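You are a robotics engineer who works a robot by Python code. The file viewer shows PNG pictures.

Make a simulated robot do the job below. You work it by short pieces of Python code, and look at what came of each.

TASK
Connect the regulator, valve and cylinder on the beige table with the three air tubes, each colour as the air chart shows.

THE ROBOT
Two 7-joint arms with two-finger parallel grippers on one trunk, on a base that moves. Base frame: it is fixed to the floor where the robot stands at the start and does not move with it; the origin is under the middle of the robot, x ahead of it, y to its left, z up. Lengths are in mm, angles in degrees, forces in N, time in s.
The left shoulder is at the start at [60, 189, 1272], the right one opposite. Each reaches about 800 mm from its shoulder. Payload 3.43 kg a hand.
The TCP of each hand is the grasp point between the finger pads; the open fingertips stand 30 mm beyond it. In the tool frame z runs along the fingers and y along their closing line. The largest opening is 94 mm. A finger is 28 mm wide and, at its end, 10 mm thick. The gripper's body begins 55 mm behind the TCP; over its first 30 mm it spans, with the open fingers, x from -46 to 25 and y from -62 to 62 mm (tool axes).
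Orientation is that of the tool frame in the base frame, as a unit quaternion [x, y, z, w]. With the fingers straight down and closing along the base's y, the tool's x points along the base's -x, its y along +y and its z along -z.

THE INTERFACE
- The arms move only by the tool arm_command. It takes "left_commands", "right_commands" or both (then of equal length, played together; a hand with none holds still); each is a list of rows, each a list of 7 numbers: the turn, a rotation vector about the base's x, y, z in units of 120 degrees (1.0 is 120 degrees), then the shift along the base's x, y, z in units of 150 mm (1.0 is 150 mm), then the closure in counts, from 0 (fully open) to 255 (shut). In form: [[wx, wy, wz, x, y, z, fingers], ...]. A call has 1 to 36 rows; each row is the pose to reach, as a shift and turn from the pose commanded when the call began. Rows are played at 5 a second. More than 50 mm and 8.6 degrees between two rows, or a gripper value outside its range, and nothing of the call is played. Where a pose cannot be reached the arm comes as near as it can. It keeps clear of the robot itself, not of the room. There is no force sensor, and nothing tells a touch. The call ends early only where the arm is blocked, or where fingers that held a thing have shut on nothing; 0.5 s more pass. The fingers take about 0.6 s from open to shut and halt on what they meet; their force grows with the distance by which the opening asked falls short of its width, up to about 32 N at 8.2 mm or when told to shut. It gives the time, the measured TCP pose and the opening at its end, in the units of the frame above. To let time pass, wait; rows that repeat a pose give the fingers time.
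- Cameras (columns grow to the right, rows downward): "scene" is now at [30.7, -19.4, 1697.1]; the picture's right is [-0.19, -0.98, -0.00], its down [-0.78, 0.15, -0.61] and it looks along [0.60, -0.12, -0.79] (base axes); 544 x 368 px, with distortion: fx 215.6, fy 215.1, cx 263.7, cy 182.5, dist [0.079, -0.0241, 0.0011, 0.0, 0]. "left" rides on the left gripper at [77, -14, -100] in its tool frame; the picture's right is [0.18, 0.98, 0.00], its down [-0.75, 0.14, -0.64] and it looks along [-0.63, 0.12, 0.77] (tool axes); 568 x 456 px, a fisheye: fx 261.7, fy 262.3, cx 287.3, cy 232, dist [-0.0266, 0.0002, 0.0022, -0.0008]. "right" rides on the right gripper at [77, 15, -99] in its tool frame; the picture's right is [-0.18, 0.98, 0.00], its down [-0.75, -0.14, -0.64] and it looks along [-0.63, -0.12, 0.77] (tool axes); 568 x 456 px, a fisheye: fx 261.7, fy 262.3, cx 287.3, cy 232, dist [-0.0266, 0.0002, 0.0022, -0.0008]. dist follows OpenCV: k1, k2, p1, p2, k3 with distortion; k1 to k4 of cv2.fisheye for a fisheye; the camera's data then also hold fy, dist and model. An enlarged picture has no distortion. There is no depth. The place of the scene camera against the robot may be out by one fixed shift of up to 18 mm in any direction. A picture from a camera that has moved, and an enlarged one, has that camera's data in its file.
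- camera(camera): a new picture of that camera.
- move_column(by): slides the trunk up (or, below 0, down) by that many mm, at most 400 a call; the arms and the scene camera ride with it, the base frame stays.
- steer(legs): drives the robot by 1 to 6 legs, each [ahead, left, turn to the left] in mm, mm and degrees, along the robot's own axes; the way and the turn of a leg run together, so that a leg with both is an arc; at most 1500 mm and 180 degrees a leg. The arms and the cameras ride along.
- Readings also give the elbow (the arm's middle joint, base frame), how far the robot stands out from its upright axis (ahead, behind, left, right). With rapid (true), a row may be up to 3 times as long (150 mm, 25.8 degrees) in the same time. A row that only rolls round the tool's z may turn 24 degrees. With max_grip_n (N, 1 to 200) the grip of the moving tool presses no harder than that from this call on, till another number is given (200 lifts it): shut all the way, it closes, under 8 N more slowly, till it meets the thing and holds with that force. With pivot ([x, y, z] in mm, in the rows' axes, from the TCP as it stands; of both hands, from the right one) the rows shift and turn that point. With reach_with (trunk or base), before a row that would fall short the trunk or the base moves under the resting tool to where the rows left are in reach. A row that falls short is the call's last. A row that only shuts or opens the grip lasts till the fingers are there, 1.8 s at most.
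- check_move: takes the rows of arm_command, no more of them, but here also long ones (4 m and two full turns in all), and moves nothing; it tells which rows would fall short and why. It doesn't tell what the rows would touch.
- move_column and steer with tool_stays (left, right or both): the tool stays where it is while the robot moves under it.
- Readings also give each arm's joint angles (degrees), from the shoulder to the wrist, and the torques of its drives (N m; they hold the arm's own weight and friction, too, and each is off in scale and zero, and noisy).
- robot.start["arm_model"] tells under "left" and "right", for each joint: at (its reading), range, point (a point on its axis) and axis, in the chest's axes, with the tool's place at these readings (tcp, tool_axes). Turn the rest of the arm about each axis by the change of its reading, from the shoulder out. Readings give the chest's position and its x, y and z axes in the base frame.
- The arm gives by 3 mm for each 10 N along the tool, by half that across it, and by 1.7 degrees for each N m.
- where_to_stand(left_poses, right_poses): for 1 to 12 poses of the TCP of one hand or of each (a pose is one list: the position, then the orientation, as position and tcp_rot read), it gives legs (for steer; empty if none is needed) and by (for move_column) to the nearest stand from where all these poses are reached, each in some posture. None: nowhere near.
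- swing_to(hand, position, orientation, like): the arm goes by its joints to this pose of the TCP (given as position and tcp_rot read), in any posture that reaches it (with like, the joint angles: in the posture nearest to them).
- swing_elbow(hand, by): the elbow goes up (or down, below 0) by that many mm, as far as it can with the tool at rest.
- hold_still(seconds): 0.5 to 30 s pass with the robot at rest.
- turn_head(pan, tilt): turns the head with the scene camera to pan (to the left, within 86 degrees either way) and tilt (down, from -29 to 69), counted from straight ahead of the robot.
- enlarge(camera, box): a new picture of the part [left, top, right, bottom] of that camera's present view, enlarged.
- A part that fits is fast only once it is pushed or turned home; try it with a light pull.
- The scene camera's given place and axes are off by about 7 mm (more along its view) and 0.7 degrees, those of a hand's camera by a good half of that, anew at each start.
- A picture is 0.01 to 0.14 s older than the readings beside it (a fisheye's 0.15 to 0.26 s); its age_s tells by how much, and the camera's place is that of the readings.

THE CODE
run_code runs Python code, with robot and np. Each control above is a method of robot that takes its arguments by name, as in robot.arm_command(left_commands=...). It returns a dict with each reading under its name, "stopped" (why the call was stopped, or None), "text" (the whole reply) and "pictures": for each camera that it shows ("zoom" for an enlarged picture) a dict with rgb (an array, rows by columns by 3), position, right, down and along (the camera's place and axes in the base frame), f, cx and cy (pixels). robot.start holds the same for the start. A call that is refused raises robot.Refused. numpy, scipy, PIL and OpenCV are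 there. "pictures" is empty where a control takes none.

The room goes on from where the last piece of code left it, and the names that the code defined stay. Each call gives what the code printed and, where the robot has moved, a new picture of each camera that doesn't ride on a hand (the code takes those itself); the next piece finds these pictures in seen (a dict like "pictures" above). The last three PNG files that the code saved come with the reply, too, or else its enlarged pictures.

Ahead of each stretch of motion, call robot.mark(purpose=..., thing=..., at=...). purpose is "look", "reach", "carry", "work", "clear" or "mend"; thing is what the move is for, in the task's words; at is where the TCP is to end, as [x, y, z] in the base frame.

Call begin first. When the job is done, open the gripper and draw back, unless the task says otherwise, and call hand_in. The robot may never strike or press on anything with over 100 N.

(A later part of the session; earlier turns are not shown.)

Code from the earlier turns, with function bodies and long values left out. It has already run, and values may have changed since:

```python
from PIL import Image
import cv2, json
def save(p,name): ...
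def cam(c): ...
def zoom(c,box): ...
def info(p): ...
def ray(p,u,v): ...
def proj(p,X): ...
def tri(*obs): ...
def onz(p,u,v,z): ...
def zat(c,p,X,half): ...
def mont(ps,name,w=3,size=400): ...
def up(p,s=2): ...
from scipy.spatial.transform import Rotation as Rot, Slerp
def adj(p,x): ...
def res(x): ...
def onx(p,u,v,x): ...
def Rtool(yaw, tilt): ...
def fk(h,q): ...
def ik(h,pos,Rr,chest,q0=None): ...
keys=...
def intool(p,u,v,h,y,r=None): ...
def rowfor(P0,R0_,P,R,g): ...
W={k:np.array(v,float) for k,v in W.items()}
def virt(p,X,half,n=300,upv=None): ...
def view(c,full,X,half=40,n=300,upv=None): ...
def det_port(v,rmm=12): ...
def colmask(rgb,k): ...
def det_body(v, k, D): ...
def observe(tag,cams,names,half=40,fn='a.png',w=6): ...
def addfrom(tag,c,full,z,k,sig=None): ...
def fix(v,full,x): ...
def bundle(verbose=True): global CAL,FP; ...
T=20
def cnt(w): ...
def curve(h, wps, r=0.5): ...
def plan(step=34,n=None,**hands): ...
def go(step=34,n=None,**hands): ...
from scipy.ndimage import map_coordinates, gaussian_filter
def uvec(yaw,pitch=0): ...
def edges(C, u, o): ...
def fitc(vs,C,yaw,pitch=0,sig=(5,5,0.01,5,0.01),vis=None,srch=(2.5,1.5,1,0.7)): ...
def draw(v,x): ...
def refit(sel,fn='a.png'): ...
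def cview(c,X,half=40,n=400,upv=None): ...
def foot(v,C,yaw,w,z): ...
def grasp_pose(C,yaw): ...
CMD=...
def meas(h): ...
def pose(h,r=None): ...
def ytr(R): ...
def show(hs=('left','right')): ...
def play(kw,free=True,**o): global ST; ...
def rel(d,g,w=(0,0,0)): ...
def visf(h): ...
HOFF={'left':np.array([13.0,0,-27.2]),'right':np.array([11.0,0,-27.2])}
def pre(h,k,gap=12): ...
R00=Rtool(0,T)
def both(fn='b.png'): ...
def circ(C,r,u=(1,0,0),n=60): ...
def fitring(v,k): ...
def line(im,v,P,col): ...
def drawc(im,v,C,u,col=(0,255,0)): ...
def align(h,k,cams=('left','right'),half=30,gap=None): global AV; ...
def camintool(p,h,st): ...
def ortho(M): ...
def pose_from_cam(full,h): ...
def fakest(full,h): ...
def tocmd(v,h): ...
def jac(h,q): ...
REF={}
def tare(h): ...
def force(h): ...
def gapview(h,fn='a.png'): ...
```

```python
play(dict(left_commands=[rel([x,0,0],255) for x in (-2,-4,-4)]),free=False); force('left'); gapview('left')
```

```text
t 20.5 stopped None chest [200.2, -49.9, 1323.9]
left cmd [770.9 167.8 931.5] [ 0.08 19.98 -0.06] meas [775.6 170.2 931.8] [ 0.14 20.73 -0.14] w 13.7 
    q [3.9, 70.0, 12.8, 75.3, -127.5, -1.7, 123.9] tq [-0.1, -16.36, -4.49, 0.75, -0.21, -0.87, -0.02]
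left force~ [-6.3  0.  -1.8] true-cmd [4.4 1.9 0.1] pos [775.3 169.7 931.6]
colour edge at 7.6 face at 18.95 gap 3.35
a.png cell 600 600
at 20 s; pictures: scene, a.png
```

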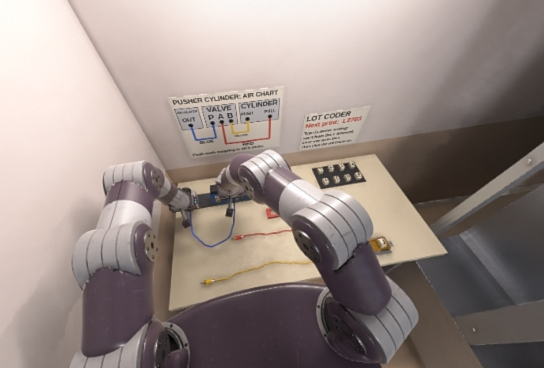

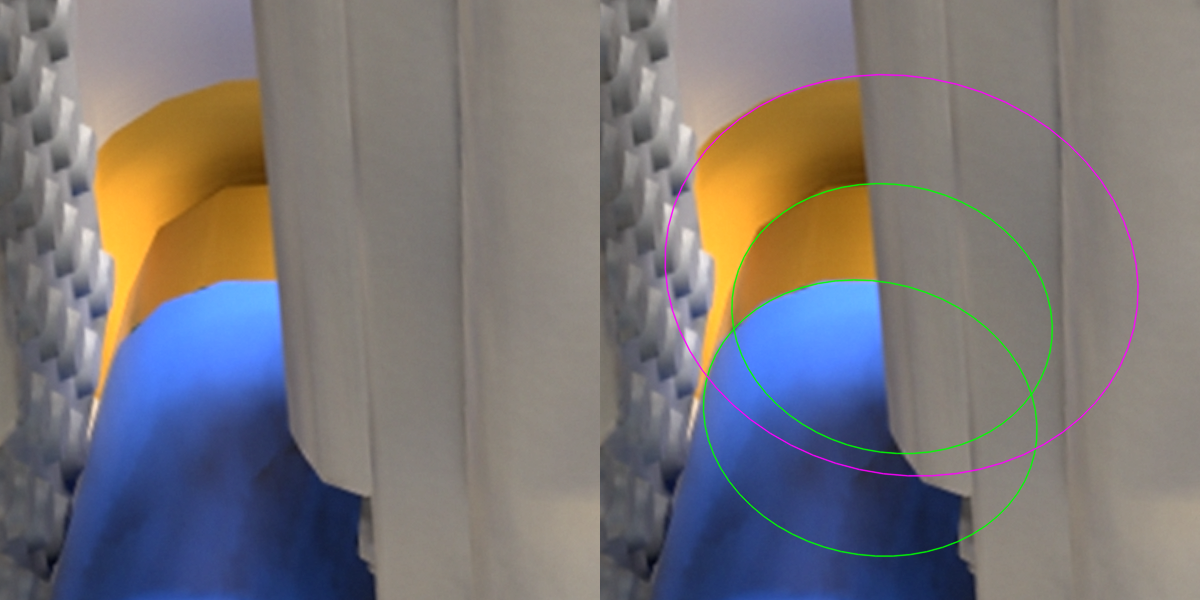

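```python
v1=cview('right',np.array([800,169,975.]),75,640,[0,0,1]); v2=cview('scene',np.array([800,169,975.]),90,640,[0,0,1])
mont([v1,v2],'a.png',2); both()
```

```text
a.png cell 640 640
b.png cell 568 456
at 20 s; pictures: a.png, b.png
```

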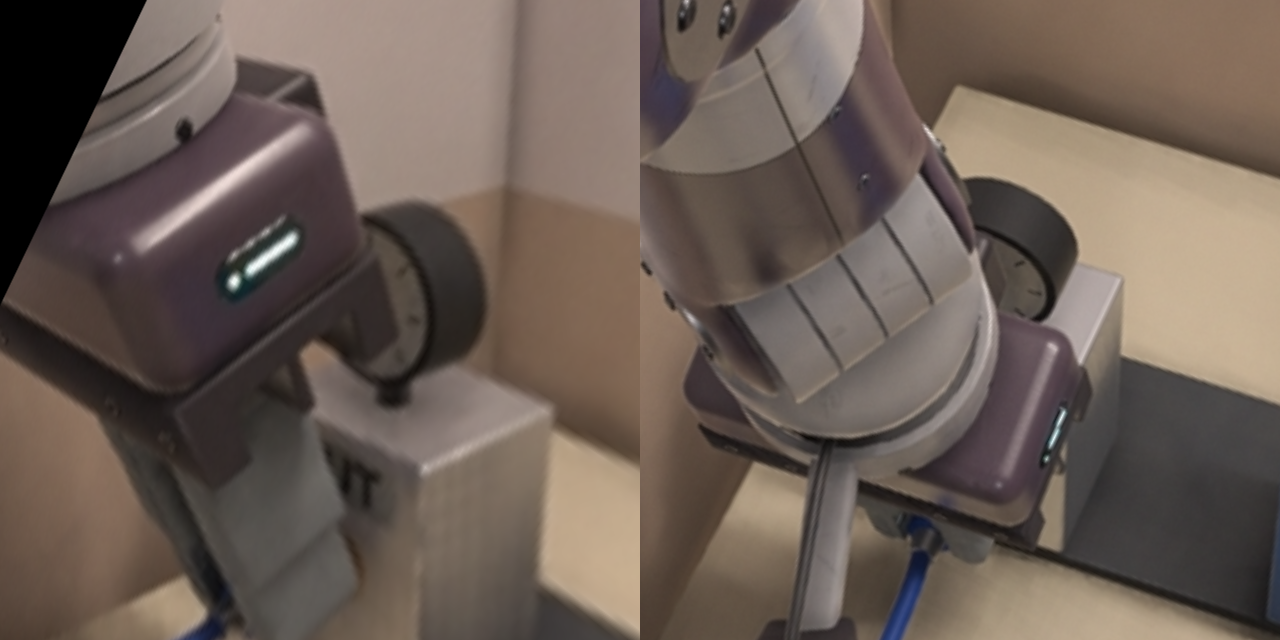

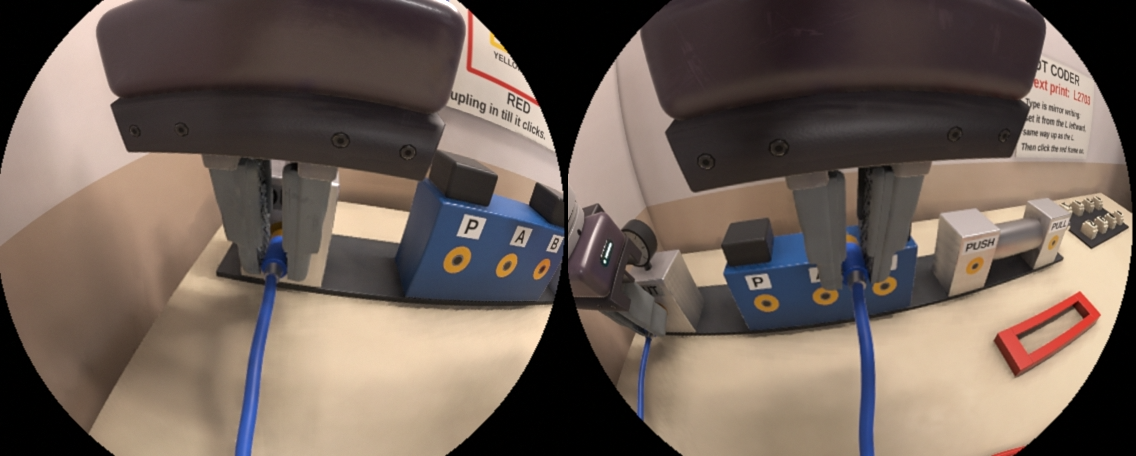

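```python
robot.mark(purpose='work',thing='draw the unlatched blue coupling clear of OUT to press it again',at=[758,169,931])
play(dict(left_commands=[rel([x,y,0],255) for x,y in ((-4,0.3),(-9,0.5),(-13,0.5))])); force('left')
ST=robot.move_column(by=-120,tool_stays='both'); print(ST['stopped'],ST['chest position']); show(); force('left')
def resync(h,wt=0.7):
    P,R=pose_from_cam(cam(h),h); Pm,Rm=meas(h); c=CMD[h]
    c[0]=c[0]+((P+Pm)/2-c[0])*wt; c[1]=Rot.from_rotvec(((R*c[1].inv()).as_rotvec()+(Rm*c[1].inv()).as_rotvec())/2*wt)*c[1]; c[2]=3
resync('left');resync('right'); show()
HOFF['left']=np.array([13.1,0,-27.2]); align('left','OUT')
```

```text
t 22.3 stopped None chest [198.5, -48.5, 1323.6]
left cmd [758.1 168.6 931.3] [ 0.09 19.99 -0.07] meas [759.2 170.2 930.7] [ 0.14 20.04 -0.14] w 13.7 
    q [4.2, 62.1, 27.7, 68.9, -124.3, -1.9, 120.5] tq [-0.23, -20.16, -7.22, -2.37, 0.03, 0.2, -0.07]
left force~ [ 0.8  0.7 -2.1] true-cmd [ 0.3  1.2 -0.3] pos [758.4 169.7 931.1]
None [199.6, -50.3, 1318.1]
left cmd [758.1 168.6 931.3] [ 0.09 19.99 -0.07] meas [757.4 168.1 932.3] [ 0.04 20.04 -0.24] w 13.7 
    q [4.2, 62.3, 25.1, 71.7, -113.1, -1.7, 109.3] tq [-0.25, -19.69, -7.45, -2.29, -0.06, 0.1, -0.05]
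right cmd [ 741.9  -29.6 1009.9] [ 0.05 19.96 -0.03] meas [ 742.1  -29.9 1010.6] [ 0.26 19.81 -0.16] w 13.6 
    q [-27.0, 44.7, 45.1, 52.5, -25.1, 21.6, 48.9] tq [0.15, -15.92, -8.63, -4.47, -0.1, -0.39, -0.17]
left force~ [ 0.5  0.4 -1.8] true-cmd [-0.9  0.2  0.8] pos [757.3 168.8 932.2]
left cmd [757.5 168.7 931.9] [ 0.03 20.07 -0.15] meas [757.4 168.1 932.3] [ 0.04 20.04 -0.24] w 13.7 
    q [4.2, 62.3, 25.1, 71.7, -113.1, -1.7, 109.3] tq [-0.25, -19.69, -7.45, -2.29, -0.06, 0.1, -0.05]
right cmd [ 742.   -29.2 1010.9] [ 0.19 19.88 -0.15] meas [ 742.1  -29.9 1010.6] [ 0.26 19.81 -0.16] w 13.6 
    q [-27.0, 44.7, 45.1, 52.5, -25.1, 21.6, 48.9] tq [0.15, -15.92, -8.63, -4.47, -0.1, -0.39, -0.17]
nominal tip - port [-6.121 -0.017 -0.452]
left port offset y,z [-0.4  0. ] 145
right port offset y,z [-1.9  0.6] 387
a.png cell 640 640
at 25 s; pictures: scene, a.png
```

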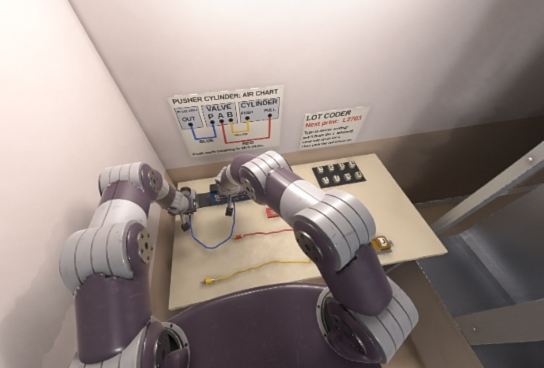

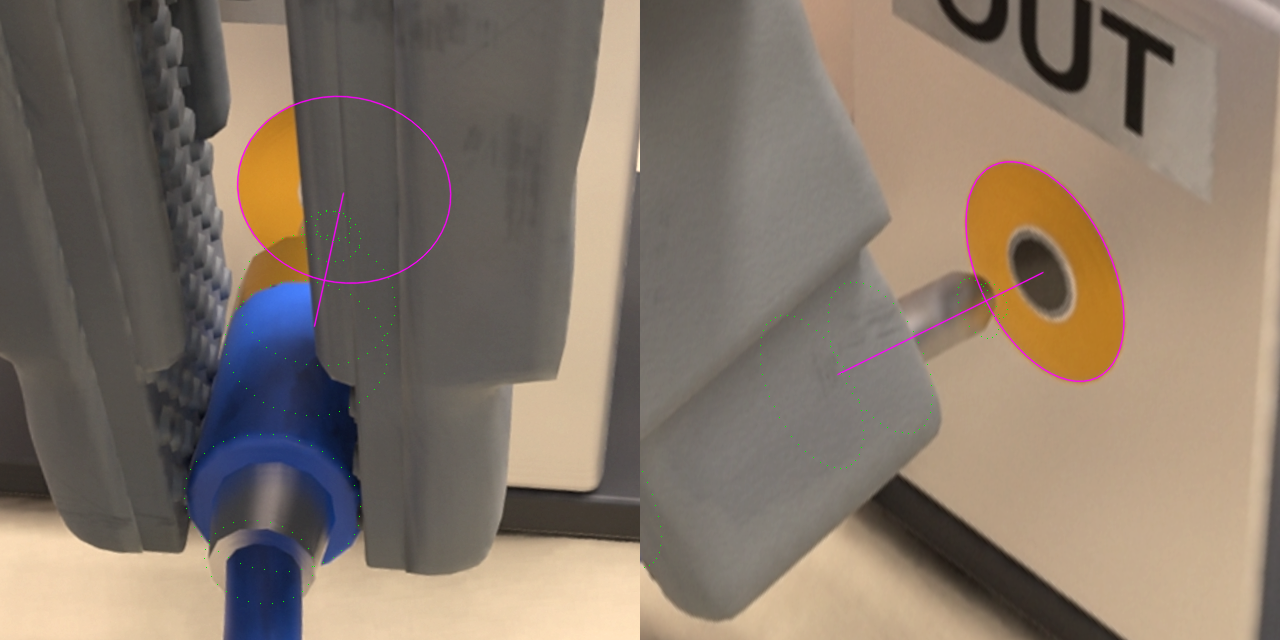

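```python
print(ST['text'][:300])
tare('left')
robot.mark(purpose='work',thing='push the blue coupling into the regulator OUT port',at=[780,168,932])
kw=dict(left_commands=[rel([x,-0.3,0],255) for x in (3,7,11,15,20,25,30,35,38,40,40)])
c=robot.check_move(**kw)['text']; print(c)
if 'every row' in c: play(kw,free=False); force('left')
def truepose(h):
    P,R=pose_from_cam(cam(h),h); return (P+meas(h)[0])/2,R
def gapview(h,fn='a.png'):
    P,R=pose_from_cam(cam(h),h); D=R*R00.inv(); C=P+D.apply(HOFF[h]); u=D.apply([1,0,0]); S=C+15*u
    v=cview(h,S+[-2,0,6],13,600,[0,0,1])
    sg=1 if h=='left' else -1
    lab=gaussian_filter(cv2.cvtColor(v['rgb'],cv2.COLOR_RGB2LAB).astype(float),(1,1,0))
    def prof(r,ss,a0=15,a1=45):
        a=np.radians(np.linspace(a0,a1,15)); o=[]
        for s in ss:
            q=proj(v,C+s*u+r*np.c_[0*a,sg*np.sin(a),np.cos(a)]); o.append([map_coordinates(lab[...,c],[q[:,1],q[:,0]],order=1).mean() for c in range(3)])
        return np.array(o)
    ss=np.arange(2,12,0.05); g=np.linalg.norm(np.gradient(prof(7.4,ss),axis=0),axis=1); sb=ss[g.argmax()]
    ss=np.arange(12,26,0.05); g=-np.gradient(prof(11.1,ss,15,35)[:,2]); sr=ss[g.argmax()]
    print('colour edge at',round(sb,2),'face at',round(sr,2),'gap',round(sr-sb-8,2))
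    im=np.clip(v['rgb']*1.5,0,255).astype(np.uint8); im2=im.copy(); line(im2,v,circ(C+sb*u,7.4,u),(0,255,0)); line(im2,v,circ(C+(sb+8)*u,7.4,u),(0,255,0)); line(im2,v,circ(C+sr*u,11.1,u),(255,0,255)); mont([im,im2],fn,2)
    return sr-sb-8
gapview('left')
```

```text
time_s: 24.5
left_position: [757.4, 168.1, 932.3]
left_tcp_rot: [0.0, 0.985, -0.002, 0.174]
left_gripper_width: 13.7
left_joint angles: [4.2, 62.3, 25.1, 71.7, -113.1, -1.7, 109.3]
left_joint torques: [-0.25, -19.69, -7.45, -2.29, -0.06, 0.1, -0.05]
left_elbow: [555.6, 160.4, 1366.7]
right_position:
every row is in reach
t 27.0 stopped None chest [191.8, -49.1, 1347.4]
left cmd [797.5 168.4 931.9] [ 0.03 20.07 -0.15] meas [779.2 168.5 931.8] [ 0.08 18.53 -0.48] w 13.7 
    q [4.0, 88.3, -12.4, 80.0, -163.8, -6.0, 160.2] tq [-0.91, -32.71, -15.77, -10.65, 0.24, 4.94, -0.1]
left force~ [21.5  0.6 -0.2] true-cmd [-18.3   0.5  -0.5] pos [779.2 168.9 931.5]
colour edge at 7.25 face at 16.3 gap 1.05
a.png cell 600 600
at 27 s; pictures: scene, a.png
```

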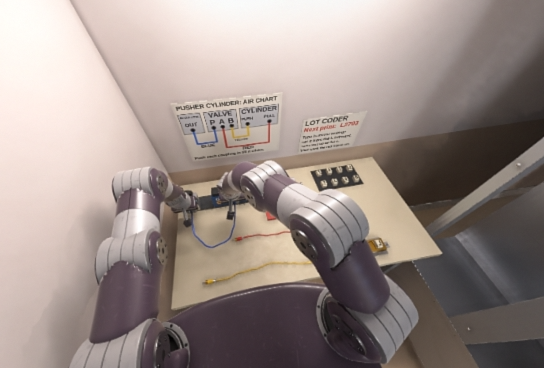

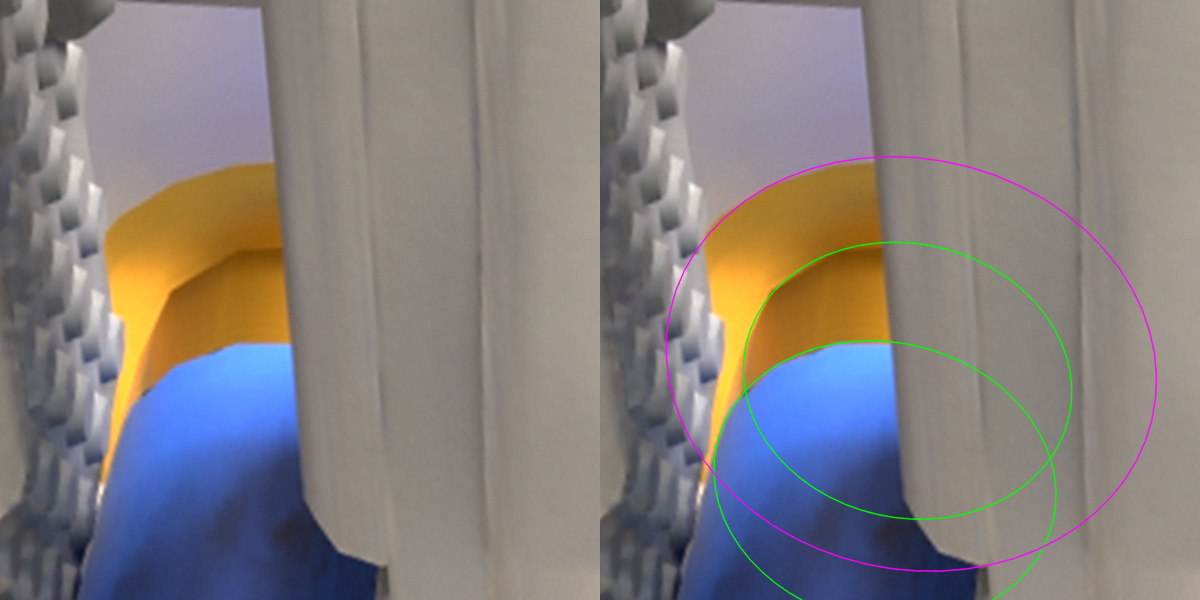

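```python
robot.mark(purpose='work',thing='light pull on the blue coupling in OUT',at=[778,169,931])
play(dict(left_commands=[rel([x,0,0],255) for x in (-6,-14,-20,-25,-28,-28)]),free=False); force('left'); gapview('left')
```

```text
t 28.7 stopped None chest [202.0, -49.1, 1337.4]
left cmd [769.5 168.4 931.9] [ 0.03 20.07 -0.15] meas [772.9 170.2 931.4] [ 0.02 20.28 -0.12] w 13.7 
    q [4.0, 70.4, 17.0, 70.9, -129.5, -1.8, 125.9] tq [-0.39, -20.34, -6.8, -1.24, -0.09, -0.31, -0.05]
left force~ [-4.3 -0.4  4.3] true-cmd [ 2.   1.4 -1.2] pos [771.6 169.8 930.7]
colour edge at 6.95 face at 22.85 gap 7.9
a.png cell 600 600
at 29 s; pictures: scene, a.png
```

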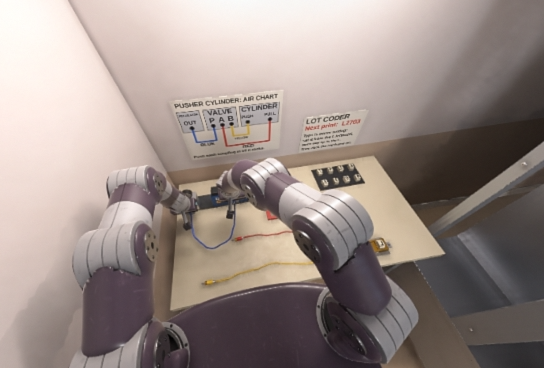

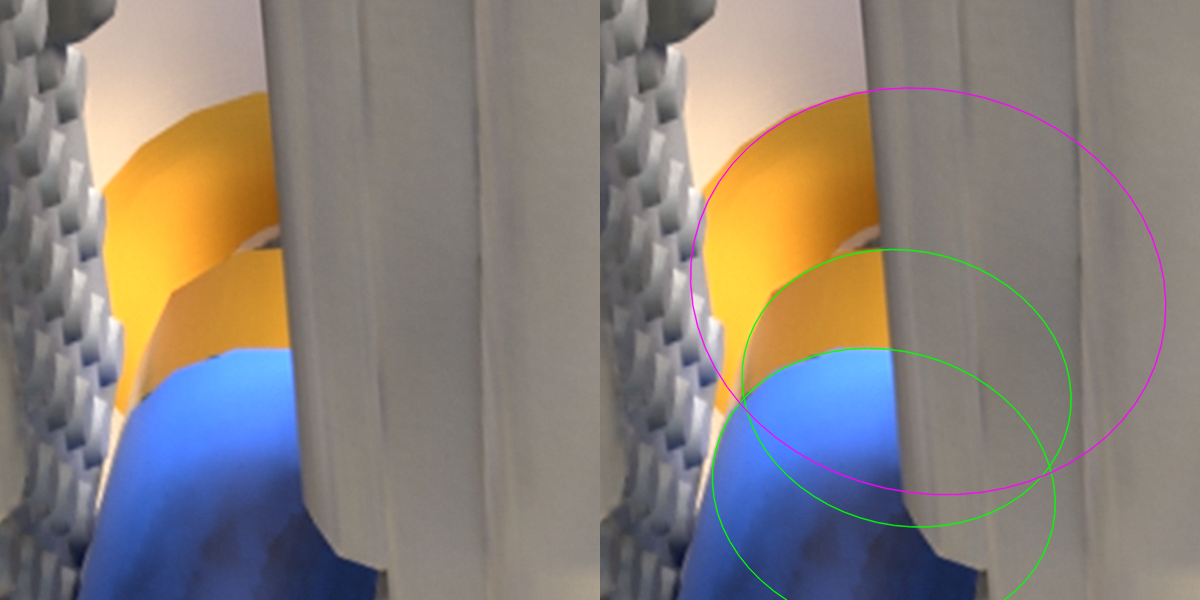

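```python
robot.mark(purpose='mend',thing='draw the freed blue coupling clear of OUT and unwind the wrist',at=[740,169,937])
play(dict(left_commands=[rel([x,0.4,z],255) for x,z in ((-5,0),(-12,0),(-22,2),(-29,5))])); force('left'); resync('left')
P,R=pose('left'); q=np.array(ST['left_joint angles']); q2=q.copy(); q2[4]+=180; q2[5]*=-1; q2[6]-=180
print(q,q2,[np.round(fk('left',q+(q2-q)*t)[0]-fk('left',q)[0],1) for t in (0.25,0.5,0.75,1)])
for z in (1200,1240):
  for h in keys:
    for p,y in keys[h]:
        p=np.array(p,float)
        qq,e=ik(h,p,Rtool(y,T),np.array([199,-50,z]),np.array([0,45,35,75,0,30,0 if y==0 else 100.])); print(z,h,p,qq.round(0),round(e,1))
```

```text
t 30.0 stopped None chest [198.5, -49.9, 1337.7]
left cmd [740.5 168.8 936.9] [ 0.03 20.12 -0.14] meas [740.5 168.9 936.8] [ 0.02 20.28 -0.12] w 13.7 
    q [4.4, 54.9, 44.4, 59.3, -124.5, -2.0, 120.4] tq [0.11, -18.49, -7.07, -2.32, -0.17, 0.12, 0.0]
left force~ [ 1.   0.4 -2.7] true-cmd [-0.3  0.3 -0. ] pos [740.3 169.1 936.9]
[   4.4   54.9   44.4   59.3 -124.5   -2.   120.4] [  4.4  54.9  44.4  59.3  55.5   2.  -59.6] [array([4.3, 2.7, 1.7]), array([3.5, 6.2, 1.4]), array([0.3, 5.4, 0.2]), array([0.1, 0.2, 0. ])]
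1200 left [662. 108. 893.] [-14.  39.  43.  71. -34.  37. 133.] 0.0
1200 left [790. 174. 927.] [ 4. 45. 32. 67.  5. 17. -9.] 0.0
1200 left [626. -32. 893.] [-33.  45.  36.  69. -24.  44. 143.] 0.0
1200 left [790.  -7. 927.] [-18.  48.  32.  59. -16.  23.  31.] 0.0
1200 left [478.  92. 893.] [-28.   2.  81.  87. -42.  27. 159.] 0.0
1200 left [790. -62. 927.] [-24.  53.  29.  54. -17.  28.  38.] 0.0
1200 right [ 666. -335.  893.] [  4.  37.  47.  70. -40.  32. 122.] 0.0
1200 right [790.  48. 927.] [-32.  65.  18.  44. -17.  37.  44.] 0.0
1200 right [ 661. -478.  893.] [ 23.  43.  41.  66. -41.  29. 103.] 0.0
1200 right [ 790. -305.  927.] [  8.  45.  33.  65.   9.  18. -17.] 0.0
1200 right [ 473. -352.  893.] [ 12. -13.  95.  85. -68.  21. 144.] 0.0
1200 right [ 790. -164.  927.] [ -9.  45.  33.  64. -10.  18.  18.] 0.0
1240 left [662. 108. 893.] [-14.  46.  44.  65. -35.  35. 135.] 0.0
1240 left [790. 174. 927.] [  4.  50.  33.  63.   6.  14. -10.] 0.0
1240 left [626. -32. 893.] [-33.  52.  37.  64. -25.  42. 144.] 0.0
1240 left [790.  -7. 927.] [-18.  54.  33.  54. -17.  21.  33.] 0.0
1240 left [478.  92. 893.] [-28.   7.  89.  75. -45.  25. 161.] 0.0
1240 left [790. -62. 927.] [-24.  59.  29.  50. -19.  25.  39.] 0.0
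1240 right [ 666. -335.  893.] [  4.  43.  49.  63. -43.  30. 124.] 0.0
1240 right [790.  48. 927.] [-32.  71.  17.  40. -18.  36.  45.] 0.0
1240 right [ 661. -478.  893.] [ 23.  49.  43.  60. -43.  27. 106.] 0.0
1240 right [ 790. -305.  927.] [  8.  51.  34.  61.  11.  15. -18.] 0.0
1240 right [ 473. -352.  893.] [ 12.   0.  95.  79. -84.  20. 161.] 0.0
1240 right [ 790. -164.  927.] [ -9.  51.  34.  60. -11.  16.  19.] 0.0
at 30 s; pictures: scene
```

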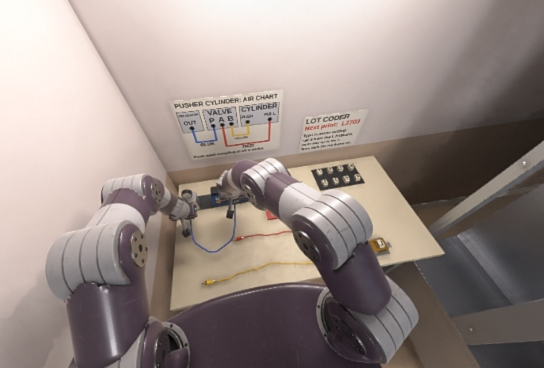

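```python
qq,e=ik('left',P,R,np.array(ST['chest position']),np.array([4.4,52,54,50,25,4,-30.])); print(qq,e,[np.round(fk('left',q+(qq-q)*t)[0]-fk('left',q)[0],1) for t in (0.25,0.5,0.75,1)])
ST=robot.swing_to(hand='left',position=P.tolist(),orientation=R00.as_quat().tolist(),like=qq.tolist()); print(ST['stopped'],ST['time_s'],ST['chest position']); show()
if ST['left_joint angles'][5]>0 and not ST['stopped']:
    ST=robot.move_column(by=-110,tool_stays='both'); print(ST['text'])
resync('left',1);resync('right'); show()
HOFF['left']=np.array([12.5,0,-27.0]); align('left','OUT',half=38)
```

```text
[  4.083  52.881  50.576  53.049  24.003   3.656 -27.843] 0.00032085837304138607 [array([5.7, 3.5, 1.7]), array([5.6, 7.3, 1.4]), array([ 2.1,  5.9, -0.4]), array([ 0.5, -1.9, -1.4])]
Traceback (most recent call last):
  File "code34", line 2, in <module>
    ST=robot.swing_to(hand='left',position=P.tolist(),orientation=R00.as_quat().tolist(),like=qq.tolist()); print(ST['stopped'],ST['time_s'],ST['chest position']); show()
Refused: it found no way there; nothing moved
at 30 s; pictures: scene
```

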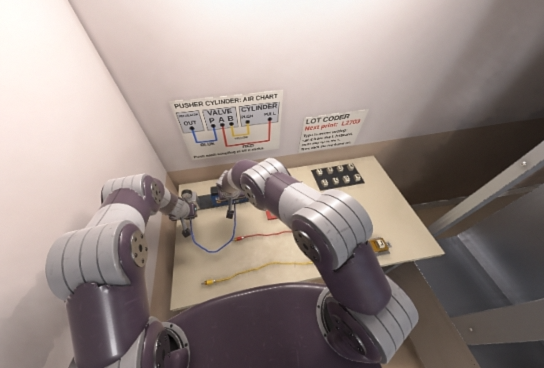

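```python
q3=q.copy(); q3[5]=5.5
dR=Rot.from_matrix(fk('left',q3)[1]@fk('left',q)[1].T); print(dR.as_rotvec(degrees=True), fk('left',q3)[0]-fk('left',q)[0])
go(n=3,left=[(P+[0,4,3],dR*R,255)])
if ST['left_joint angles'][5]>2 and not ST['stopped']:
    ST=robot.move_column(by=-110,tool_stays='both'); print(ST['text'])
resync('left');resync('right'); show()
```

```text
[ 6.062 -3.792  2.265] [12.097 23.092  6.284]
t 31.0 stopped None chest [198.7, -50.3, 1337.6]
left cmd [740.5 173.  940.1] [-0.23 24.01  6.41] meas [740.9 173.1 940.8] [-0.18 23.92  6.36] w 13.7 
    q [1.7, 51.6, 50.8, 57.2, -123.6, 6.9, 122.2] tq [-0.44, -17.61, -7.12, -2.23, -0.04, 0.35, -0.08]
time_s: 33.2
left_position: [740.6, 172.7, 941.3]
left_tcp_rot: [-0.01, 0.977, 0.054, 0.207]
left_gripper_width: 13.7
left_joint angles: [1.8, 50.3, 50.8, 58.1, -121.8, 6.7, 120.3]
left_joint torques: [-0.29, -18.12, -7.15, -2.42, -0.13, 0.3, -0.04]
left_elbow: [529.9, 145.5, 1368.6]
right_position: [741.2, -29.5, 1012.1]
right_tcp_rot: [-0.001, 0.985, -0.001, 0.173]
right_gripper_width: 13.6
right_joint angles: [-27.0, 44.7, 51.4, 44.8, -23.6, 23.0, 47.3]
right_joint torques: [0.03, -15.67, -8.45, -4.63, -0.09, -0.37, -0.17]
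right_elbow: [491.7, -119.6, 1395.3]
right hand out of reach, approached as far as the arm can: row 1
trunk travel left (down, up): [-905.0, 85.0]
robot x, y, heading: [195.0, -49.0, -0.2]
stands out: [570.0, 249.0, 267.0, 276.0]
chest position: [198.8, -49.0, 1332.2]
chest axes: [[1.0, -0.0017, -0.0023], [0.0017, 1.0, -0.0007], [0.0024, 0.0007, 1.0]]
head pan, tilt: [-11.1, 52.1]
left cmd [740.5 173.4 940.8] [-0.24 23.97  6.42] meas [740.6 172.7 941.3] [-0.18 23.92  6.36] w 13.7 
    q [1.8, 50.3, 50.8, 58.1, -121.8, 6.7, 120.3] tq [-0.29, -18.12, -7.15, -2.42, -0.13, 0.3, -0.04]
right cmd [ 741.5  -29.  1011.9] [ 0.18 19.91 -0.21] meas [ 741.2  -29.5 1012.1] [ 0.14 19.92 -0.14] w 13.6 
    q [-27.0, 44.7, 51.4, 44.8, -23.6, 23.0, 47.3] tq [0.03, -15.67, -8.45, -4.63, -0.09, -0.37, -0.17]
at 33 s; pictures: scene
```

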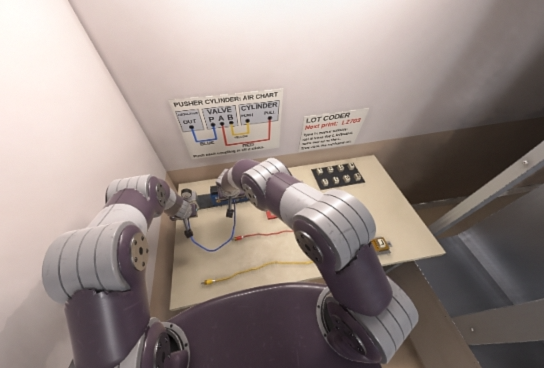

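```python
HOFF['left']=np.array([12.5,0,-27.0])
D=Rot.from_euler('x',6.5,degrees=True); Rl=D*R00; pl=W['OUT']-[29+8,0,0]-D.apply(HOFF['left'])+[0,-0.3,0]
robot.mark(purpose='carry',thing='blue coupling to the regulator OUT port',at=pl.round().tolist())
go(n=4,left=[(pl,Rl,255)]); resync('left',0.4); align('left','OUT')
```

```text
t 34.4 stopped None chest [199.2, -49.0, 1332.2]
left cmd [756.5 165.4 932.2] [-2.37 19.83  6.95] meas [757.1 165.7 932.5] [-2.39 19.71  7.05] w 13.7 
    q [0.7, 68.9, 15.5, 77.3, -106.7, 6.3, 103.9] tq [-0.32, -20.54, -7.16, -2.25, -0.22, 0.16, -0.01]
nominal tip - port [-7.846 -0.186 -0.142]
left port offset y,z [-1.2 -0.5] 139
right port offset y,z [-0.8 -0.1] 447
a.png cell 640 640
at 34 s; pictures: scene, a.png
```

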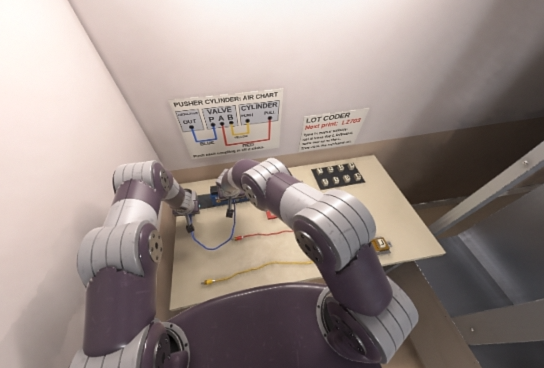

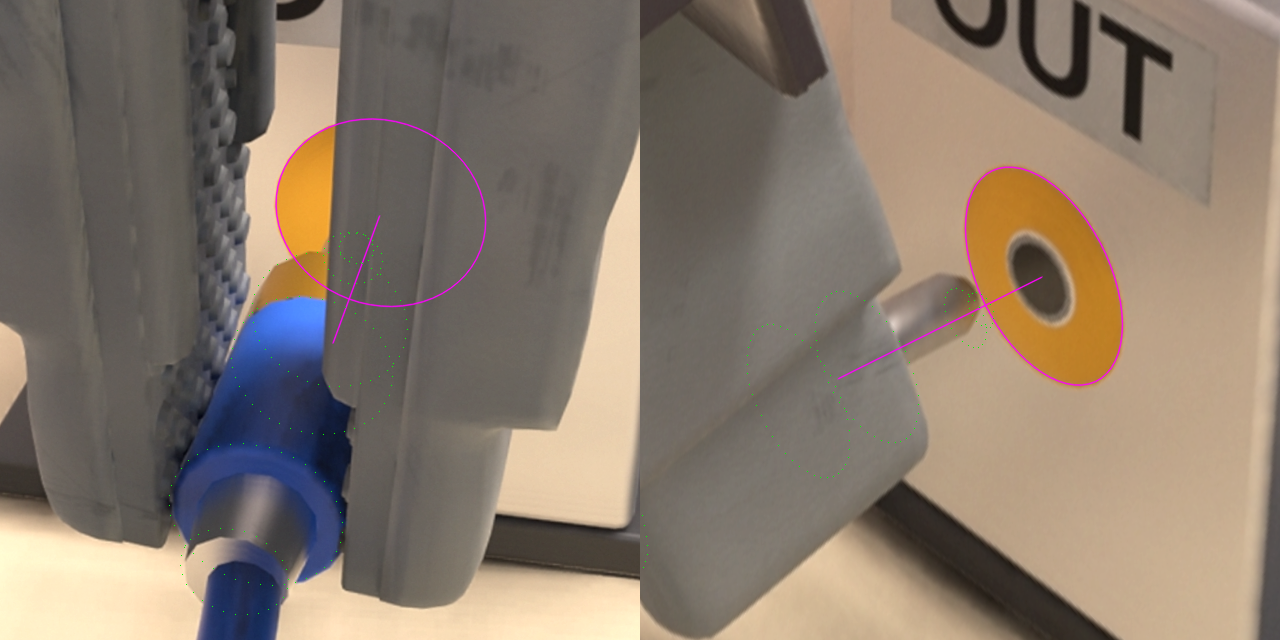

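```python
import io,contextlib
def quiet(f,*a,**k):
    with contextlib.redirect_stdout(io.StringIO()): return f(*a,**k)
def rep(h,x,fn='a.png'):
    P,R=truepose(h); t=np.array(ST[h+'_joint torques'])-REF[h]; F=-t[3]/(ST[h+'_elbow'][2]-905)*1000
    g=quiet(gapview,h,fn); print(x,'F',round(F,1),'gap',round(g,2),'lag',(P-pose(h)[0]).round(1),'pos',P.round(1),'ytr',ytr(R),'dt',t.round(1),'q',ST[h+'_joint angles'][2],ST[h+'_joint angles'][4:6],'chest',ST['chest position'],ST['stopped'])
    return F,g
tare('left'); robot.mark(purpose='work',thing='push the blue coupling into the regulator OUT port till it clicks',at=[779,165,932])
quiet(play,dict(left_commands=[rel([x,-1,-0.3],255) for x in (3,7,11,15,18)]),free=False); rep('left',18)
x0=18; ims=[]
for x in (22,25,28,32,38,45,52,58):
    quiet(play,dict(left_commands=[rel([(x-x0)*s,0,0],255) for s in (0.5,1)]),free=False); x0=x
    F,g=rep('left',x); ims.append(np.array(Image.open('a.png'))[50:450,50:350])
    if F>33 or ST['stopped'] or g<0.3: break
mont(ims,'a.png',4)
```

```text
18 F 2.8 gap 10.3 lag [-2.7  0.6 -0.1] pos [771.8 165.  931.6] ytr [-2.28 19.58  7.1 ] dt [-1.1 -3.  -1.6 -1.3 -0.2 -0.6 -0.1] q -4.7 [-87.4, 6.2] chest [198.6, -48.5, 1332.2] None
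22 F 5.8 gap 8.15 lag [-4.9  1.4 -0.4] pos [773.6 165.7 931.3] ytr [-2.27 19.28  7.1 ] dt [-1.  -3.9 -2.8 -2.7 -0.2 -0.9 -0.1] q -8.0 [-79.7, 6.4] chest [198.1, -49.5, 1333.1] None
25 F 7.4 gap 6.5 lag [-6.1  0.8  0.3] pos [775.4 165.2 932. ] ytr [-2.22 19.31  7.26] dt [-1.7 -3.6 -3.4 -3.4 -0.3 -1.4 -0.1] q -9.5 [-73.7, 6.7] chest [195.7, -49.3, 1332.5] None
28 F 6.7 gap 3.95 lag [-6.2  1.5 -0.4] pos [778.3 165.9 931.3] ytr [-2.3  19.26  7.06] dt [-0.9 -5.1 -3.4 -3.  -0.3 -1.3 -0. ] q -10.5 [-68.4, 6.7] chest [197.4, -49.9, 1331.8] None
32 F 9.3 gap 1.55 lag [-8.8  1.1  0.1] pos [779.7 165.5 931.7] ytr [-2.28 18.91  7.25] dt [-1.4 -5.7 -4.4 -4.2 -0.5 -2.  -0. ] q -11.4 [-59.4, 7.4] chest [196.1, -50.4, 1332.8] None
38 F 14.6 gap 1.25 lag [-14.8   1.3  -0.3] pos [779.7 165.6 931.4] ytr [-2.19 18.33  7.35] dt [-1.2 -9.8 -7.2 -6.7 -0.6 -3.3 -0. ] q -11.9 [-50.5, 8.3] chest [193.5, -49.9, 1332.1] None
45 F 23.5 gap 1.35 lag [-21.2   0.6   0.6] pos [780.3 165.  932.3] ytr [-2.08 17.57  7.27] dt [ -1.8 -14.  -10.9 -10.5  -1.   -5.4  -0. ] q -12.2 [-41.5, 10.0] chest [190.2, -49.6, 1331.8] None
52 F 7.2 gap 1.95 lag [-0.5  0.4 -0.1] pos [784.3 165.  930.9] ytr [-1.89 16.5   7.57] dt [-1.  -1.6 -2.7 -3.2 -0.2 -2.4  0. ] q -12.1 [-36.8, 11.7] chest [195.7, -50.9, 1332.3] stopped in row 2 (left hand): the arm was blocked; the commanded pose is now the measured one
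a.png cell 300 400
at 41 s; pictures: scene, a.png
```

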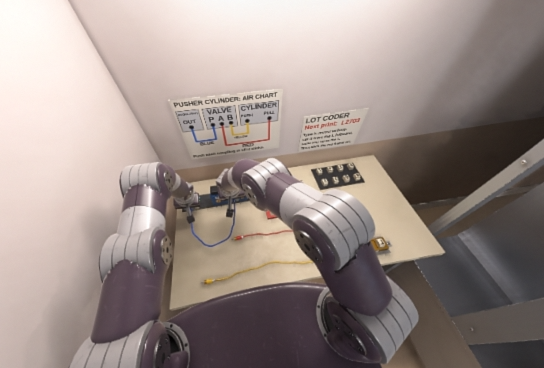

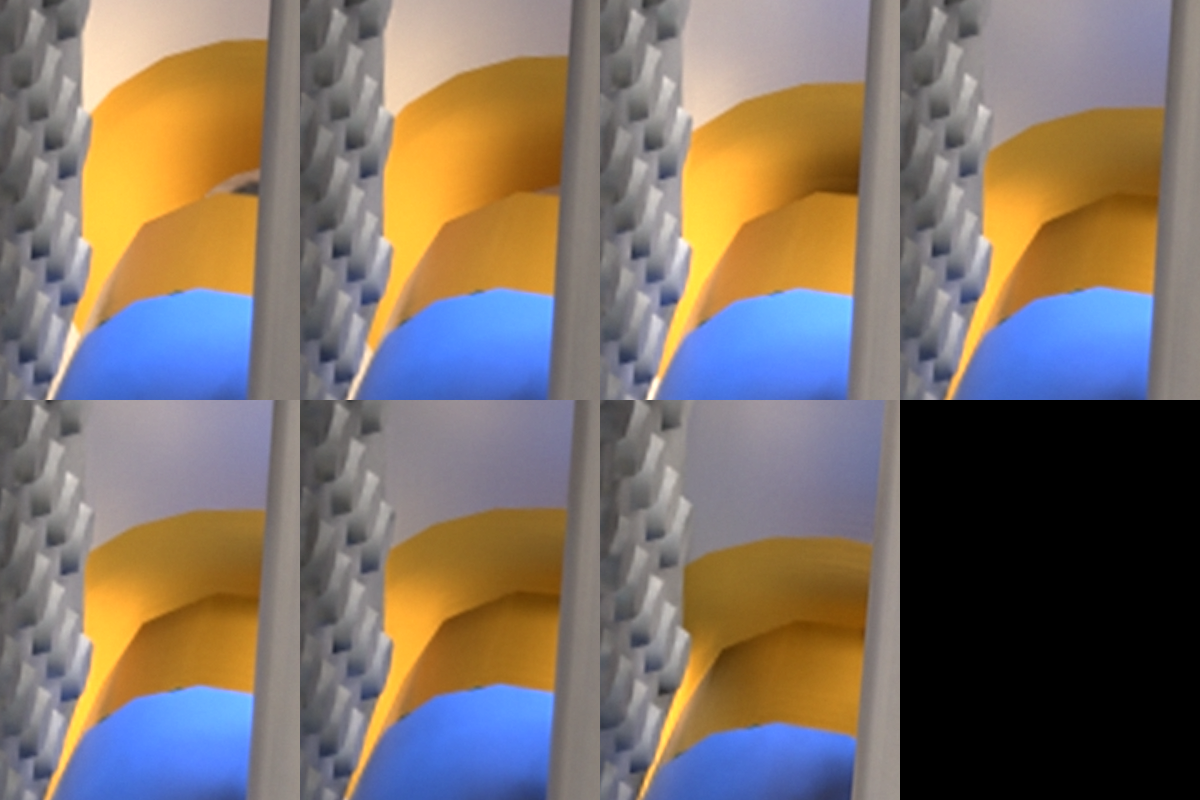

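```python
robot.mark(purpose='work',thing='light pull on the blue coupling in OUT',at=[783,165,931])
quiet(play,dict(left_commands=[rel([x,0,0],255) for x in (-3,-6,-8)]),free=False); rep('left',-8); force('left')
v=cview('right',W['OUT']-[10,0,0],35,600,[0,0,1]); mont([v],'b.png',1)
```

```text
-8 F -1.0 gap 2.25 lag [ 6.9  0.3 -0.2] pos [783.7 164.9 930.8] ytr [-2.1  17.19  7.4 ] dt [ 0.2  2.6  1.2  0.4  0.2 -0.4 -0.1] q -11.5 [-43.4, 9.9] chest [197.5, -49.8, 1331.8] None
left force~ [ 3.5 -0.  -7.9] true-cmd [ 6.9  0.3 -0.2] pos [783.7 164.9 930.8]
b.png cell 600 600
at 42 s; pictures: scene, a.png, b.png
```

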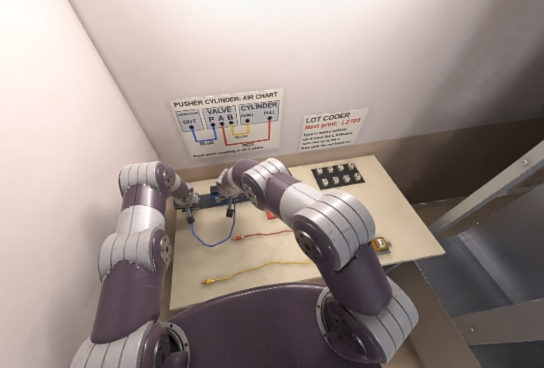

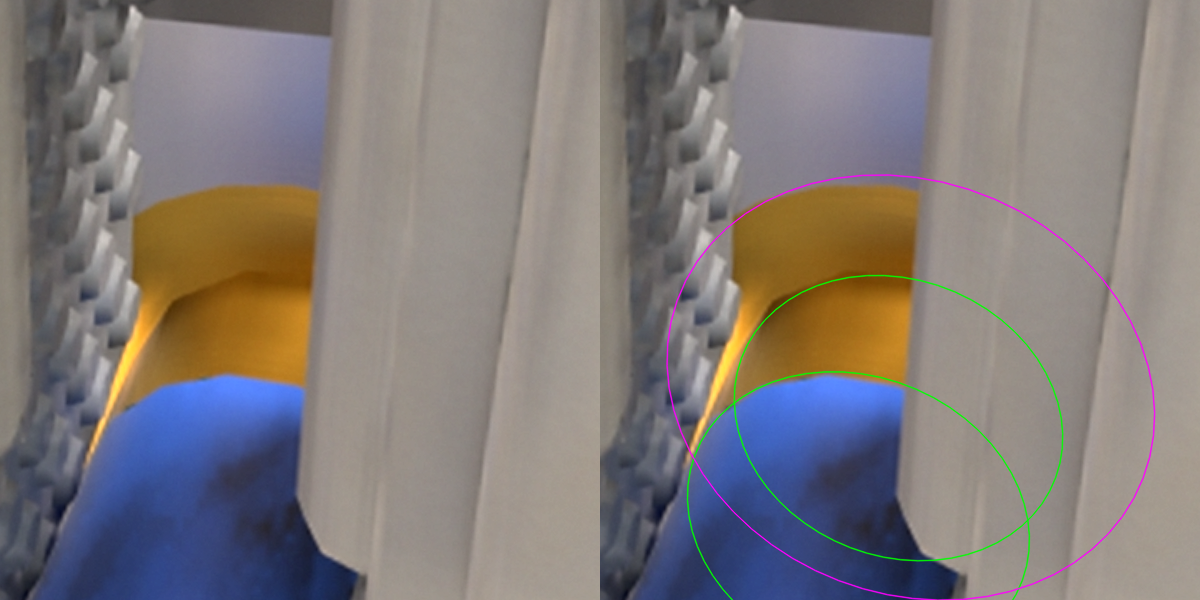

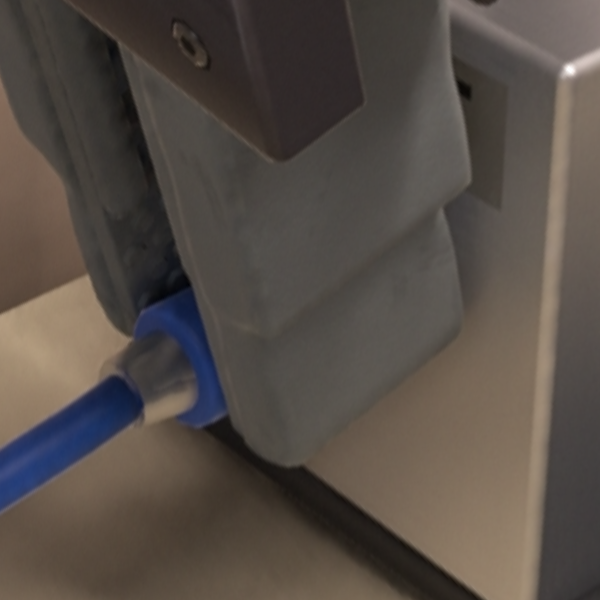

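```python
ims=[np.array(Image.open('a.png'))[100:500,50:350]]
for x in (4,2.5,2,2):
    quiet(play,dict(left_commands=[rel([-x*s,0,0],255) for s in (0.5,1)]),free=False)
    F,g=rep('left',-x); ims.append(np.array(Image.open('a.png'))[100:500,50:350])
    if g>3.0 or ST['stopped']: break
mont(ims,'a.png',len(ims))
```

```text
-4 F -6.9 gap 2.45 lag [11.3  1.1 -0.7] pos [784.1 165.7 930.3] ytr [-2.15 17.76  7.28] dt [ 0.1  5.7  3.7  3.1  0.4  0.6 -0.1] q -10.8 [-49.1, 8.8] chest [199.5, -49.5, 1332.9] None
-2.5 F -8.2 gap 2.55 lag [14.   0.8 -0.2] pos [784.3 165.4 930.8] ytr [-2.03 17.9   7.37] dt [-0.4  6.2  4.3  3.8  0.6  0.8 -0.1] q -10.5 [-52.0, 8.5] chest [201.5, -49.6, 1332.6] None
-2 F -7.7 gap 4.3 lag [13.4  0.9  0.6] pos [781.7 165.5 931.6] ytr [-2.1  17.77  7.29] dt [-0.1  5.1  3.7  3.5  0.5  0.8 -0.1] q -10.1 [-54.1, 8.2] chest [201.8, -49.5, 1332.6] None
a.png cell 300 400
at 44 s; pictures: scene, a.png
```

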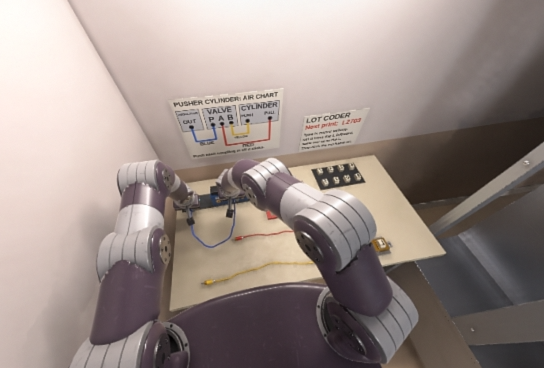

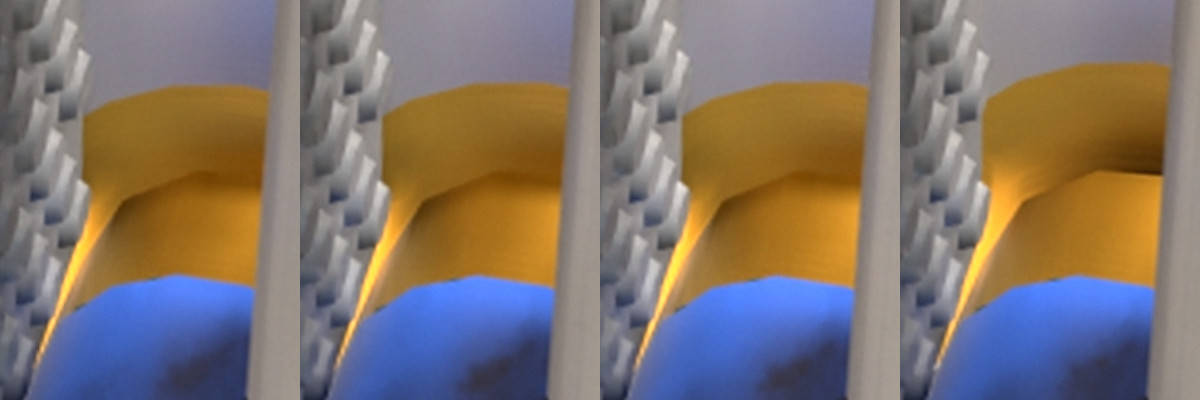

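```python
robot.mark(purpose='work',thing='press the blue coupling home in OUT and check with a light pull',at=[784,165,931])
quiet(play,dict(left_commands=[rel([x,0,0],255) for x in (5,12,18,22,23)]),free=False); rep('left',23); ims=[np.array(Image.open('a.png'))[100:500,50:350]]
quiet(play,dict(left_commands=[rel([x,0,0],255) for x in (-5,-12,-16)]),free=False); rep('left',-16); ims+=[np.array(Image.open('a.png'))[100:500,50:350]]
mont(ims,'a.png',2)
```

```text
23 F 12.9 gap 1.95 lag [-6.9  0.6  0.7] pos [784.4 165.2 931.7] ytr [-2.01 16.13  7.59] dt [ 0.  -4.2 -4.8 -5.7 -0.3 -3.6 -0. ] q -12.2 [-32.5, 13.0] chest [192.1, -50.3, 1332.5] None
-16 F -3.2 gap 2.3 lag [8.7 1.4 0.9] pos [784.  166.  931.9] ytr [-1.97 17.4   7.51] dt [-0.4  4.1  2.3  1.5  0.3 -0.1 -0.1] q -10.6 [-46.0, 9.5] chest [199.8, -49.0, 1332.6] None
a.png cell 300 400
at 46 s; pictures: scene, a.png
```

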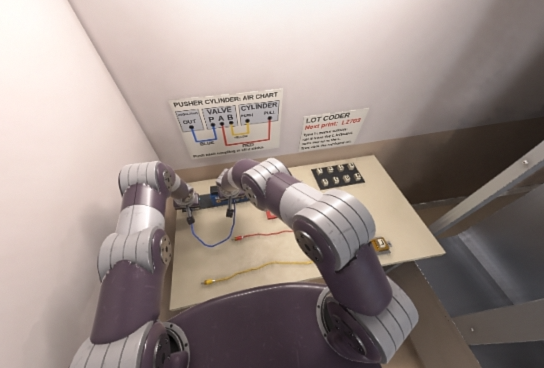

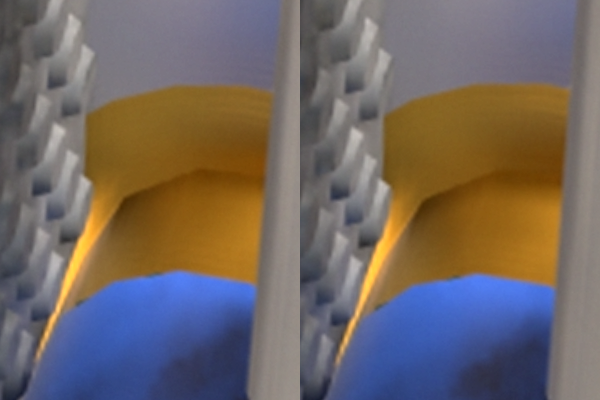

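```python
robot.mark(purpose='clear',thing='blue coupling in the regulator OUT port',at=[765,198,1048])
play(dict(left_commands=[rel([2.5,0,0],255),rel([2.5,0,0],cnt(32))])); resync('left',0.9)
Dr=Rot.from_euler('x',7,degrees=True); Rr=Dr*R00; HOFF['right']=np.array([11.0,0,-27.2])
pr=W['P']-[29+12,0,0]-Dr.apply(HOFF['right']); print(pr)
P,R=pose('left'); print(P)
robot.mark(purpose='carry',thing='other blue coupling to the valve P port',at=pr.round().tolist())
go(left=[(P+[-12,-2,45],R,cnt(32)),([765,198,1048],R00,cnt(32))],right=[(pr+[0,0,80],Rr,255)])
v=cview('right',W['OUT']-[12,0,0],30,600,[0,0,1]); v2=cview('left',W['OUT']-[12,0,0],30,600,[0,0,1]); mont([v,v2],'a.png',2); both()
```

```text
t 47.2 stopped None chest [199.5, -49.2, 1332.6]
left cmd [780.9 165.1 929.4] [-1.86 16.65  7.51] meas [784.  165.6 927.7] [-1.92 16.82  7.47] w 31.8 
    q [0.3, 85.1, -10.8, 80.9, -41.8, 10.2, 39.3] tq [-0.24, -21.4, -7.42, -2.42, -0.09, -0.11, -0.04]
[754.065  40.622 932.228]
[783.345 165.699 927.865]
t 48.9 stopped None chest [199.7, -48.8, 1332.6]
left cmd [ 765.6  197.6 1048. ] [ 0.04 20.04 -0.04] meas [ 767.4  196.6 1048.2] [ 0.14 20.15 -0.14] w 31.8 
    q [7.7, 64.0, -11.1, 100.9, 23.3, 6.7, -30.2] tq [-0.07, -19.26, -7.28, -2.59, -0.13, -0.26, -0.01]
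right cmd [ 754.    40.7 1012.1] [-2.62 19.86  7.48] meas [ 753.8   40.8 1011.6] [-2.85 19.9   7.6 ] w 13.6 
    q [-31.1, 54.0, 42.4, 39.4, -11.2, 23.8, 42.0] tq [0.06, -17.5, -8.96, -4.89, -0.02, -0.47, -0.17]
a.png cell 600 600
b.png cell 568 456
at 49 s; pictures: scene, a.png, b.png
```

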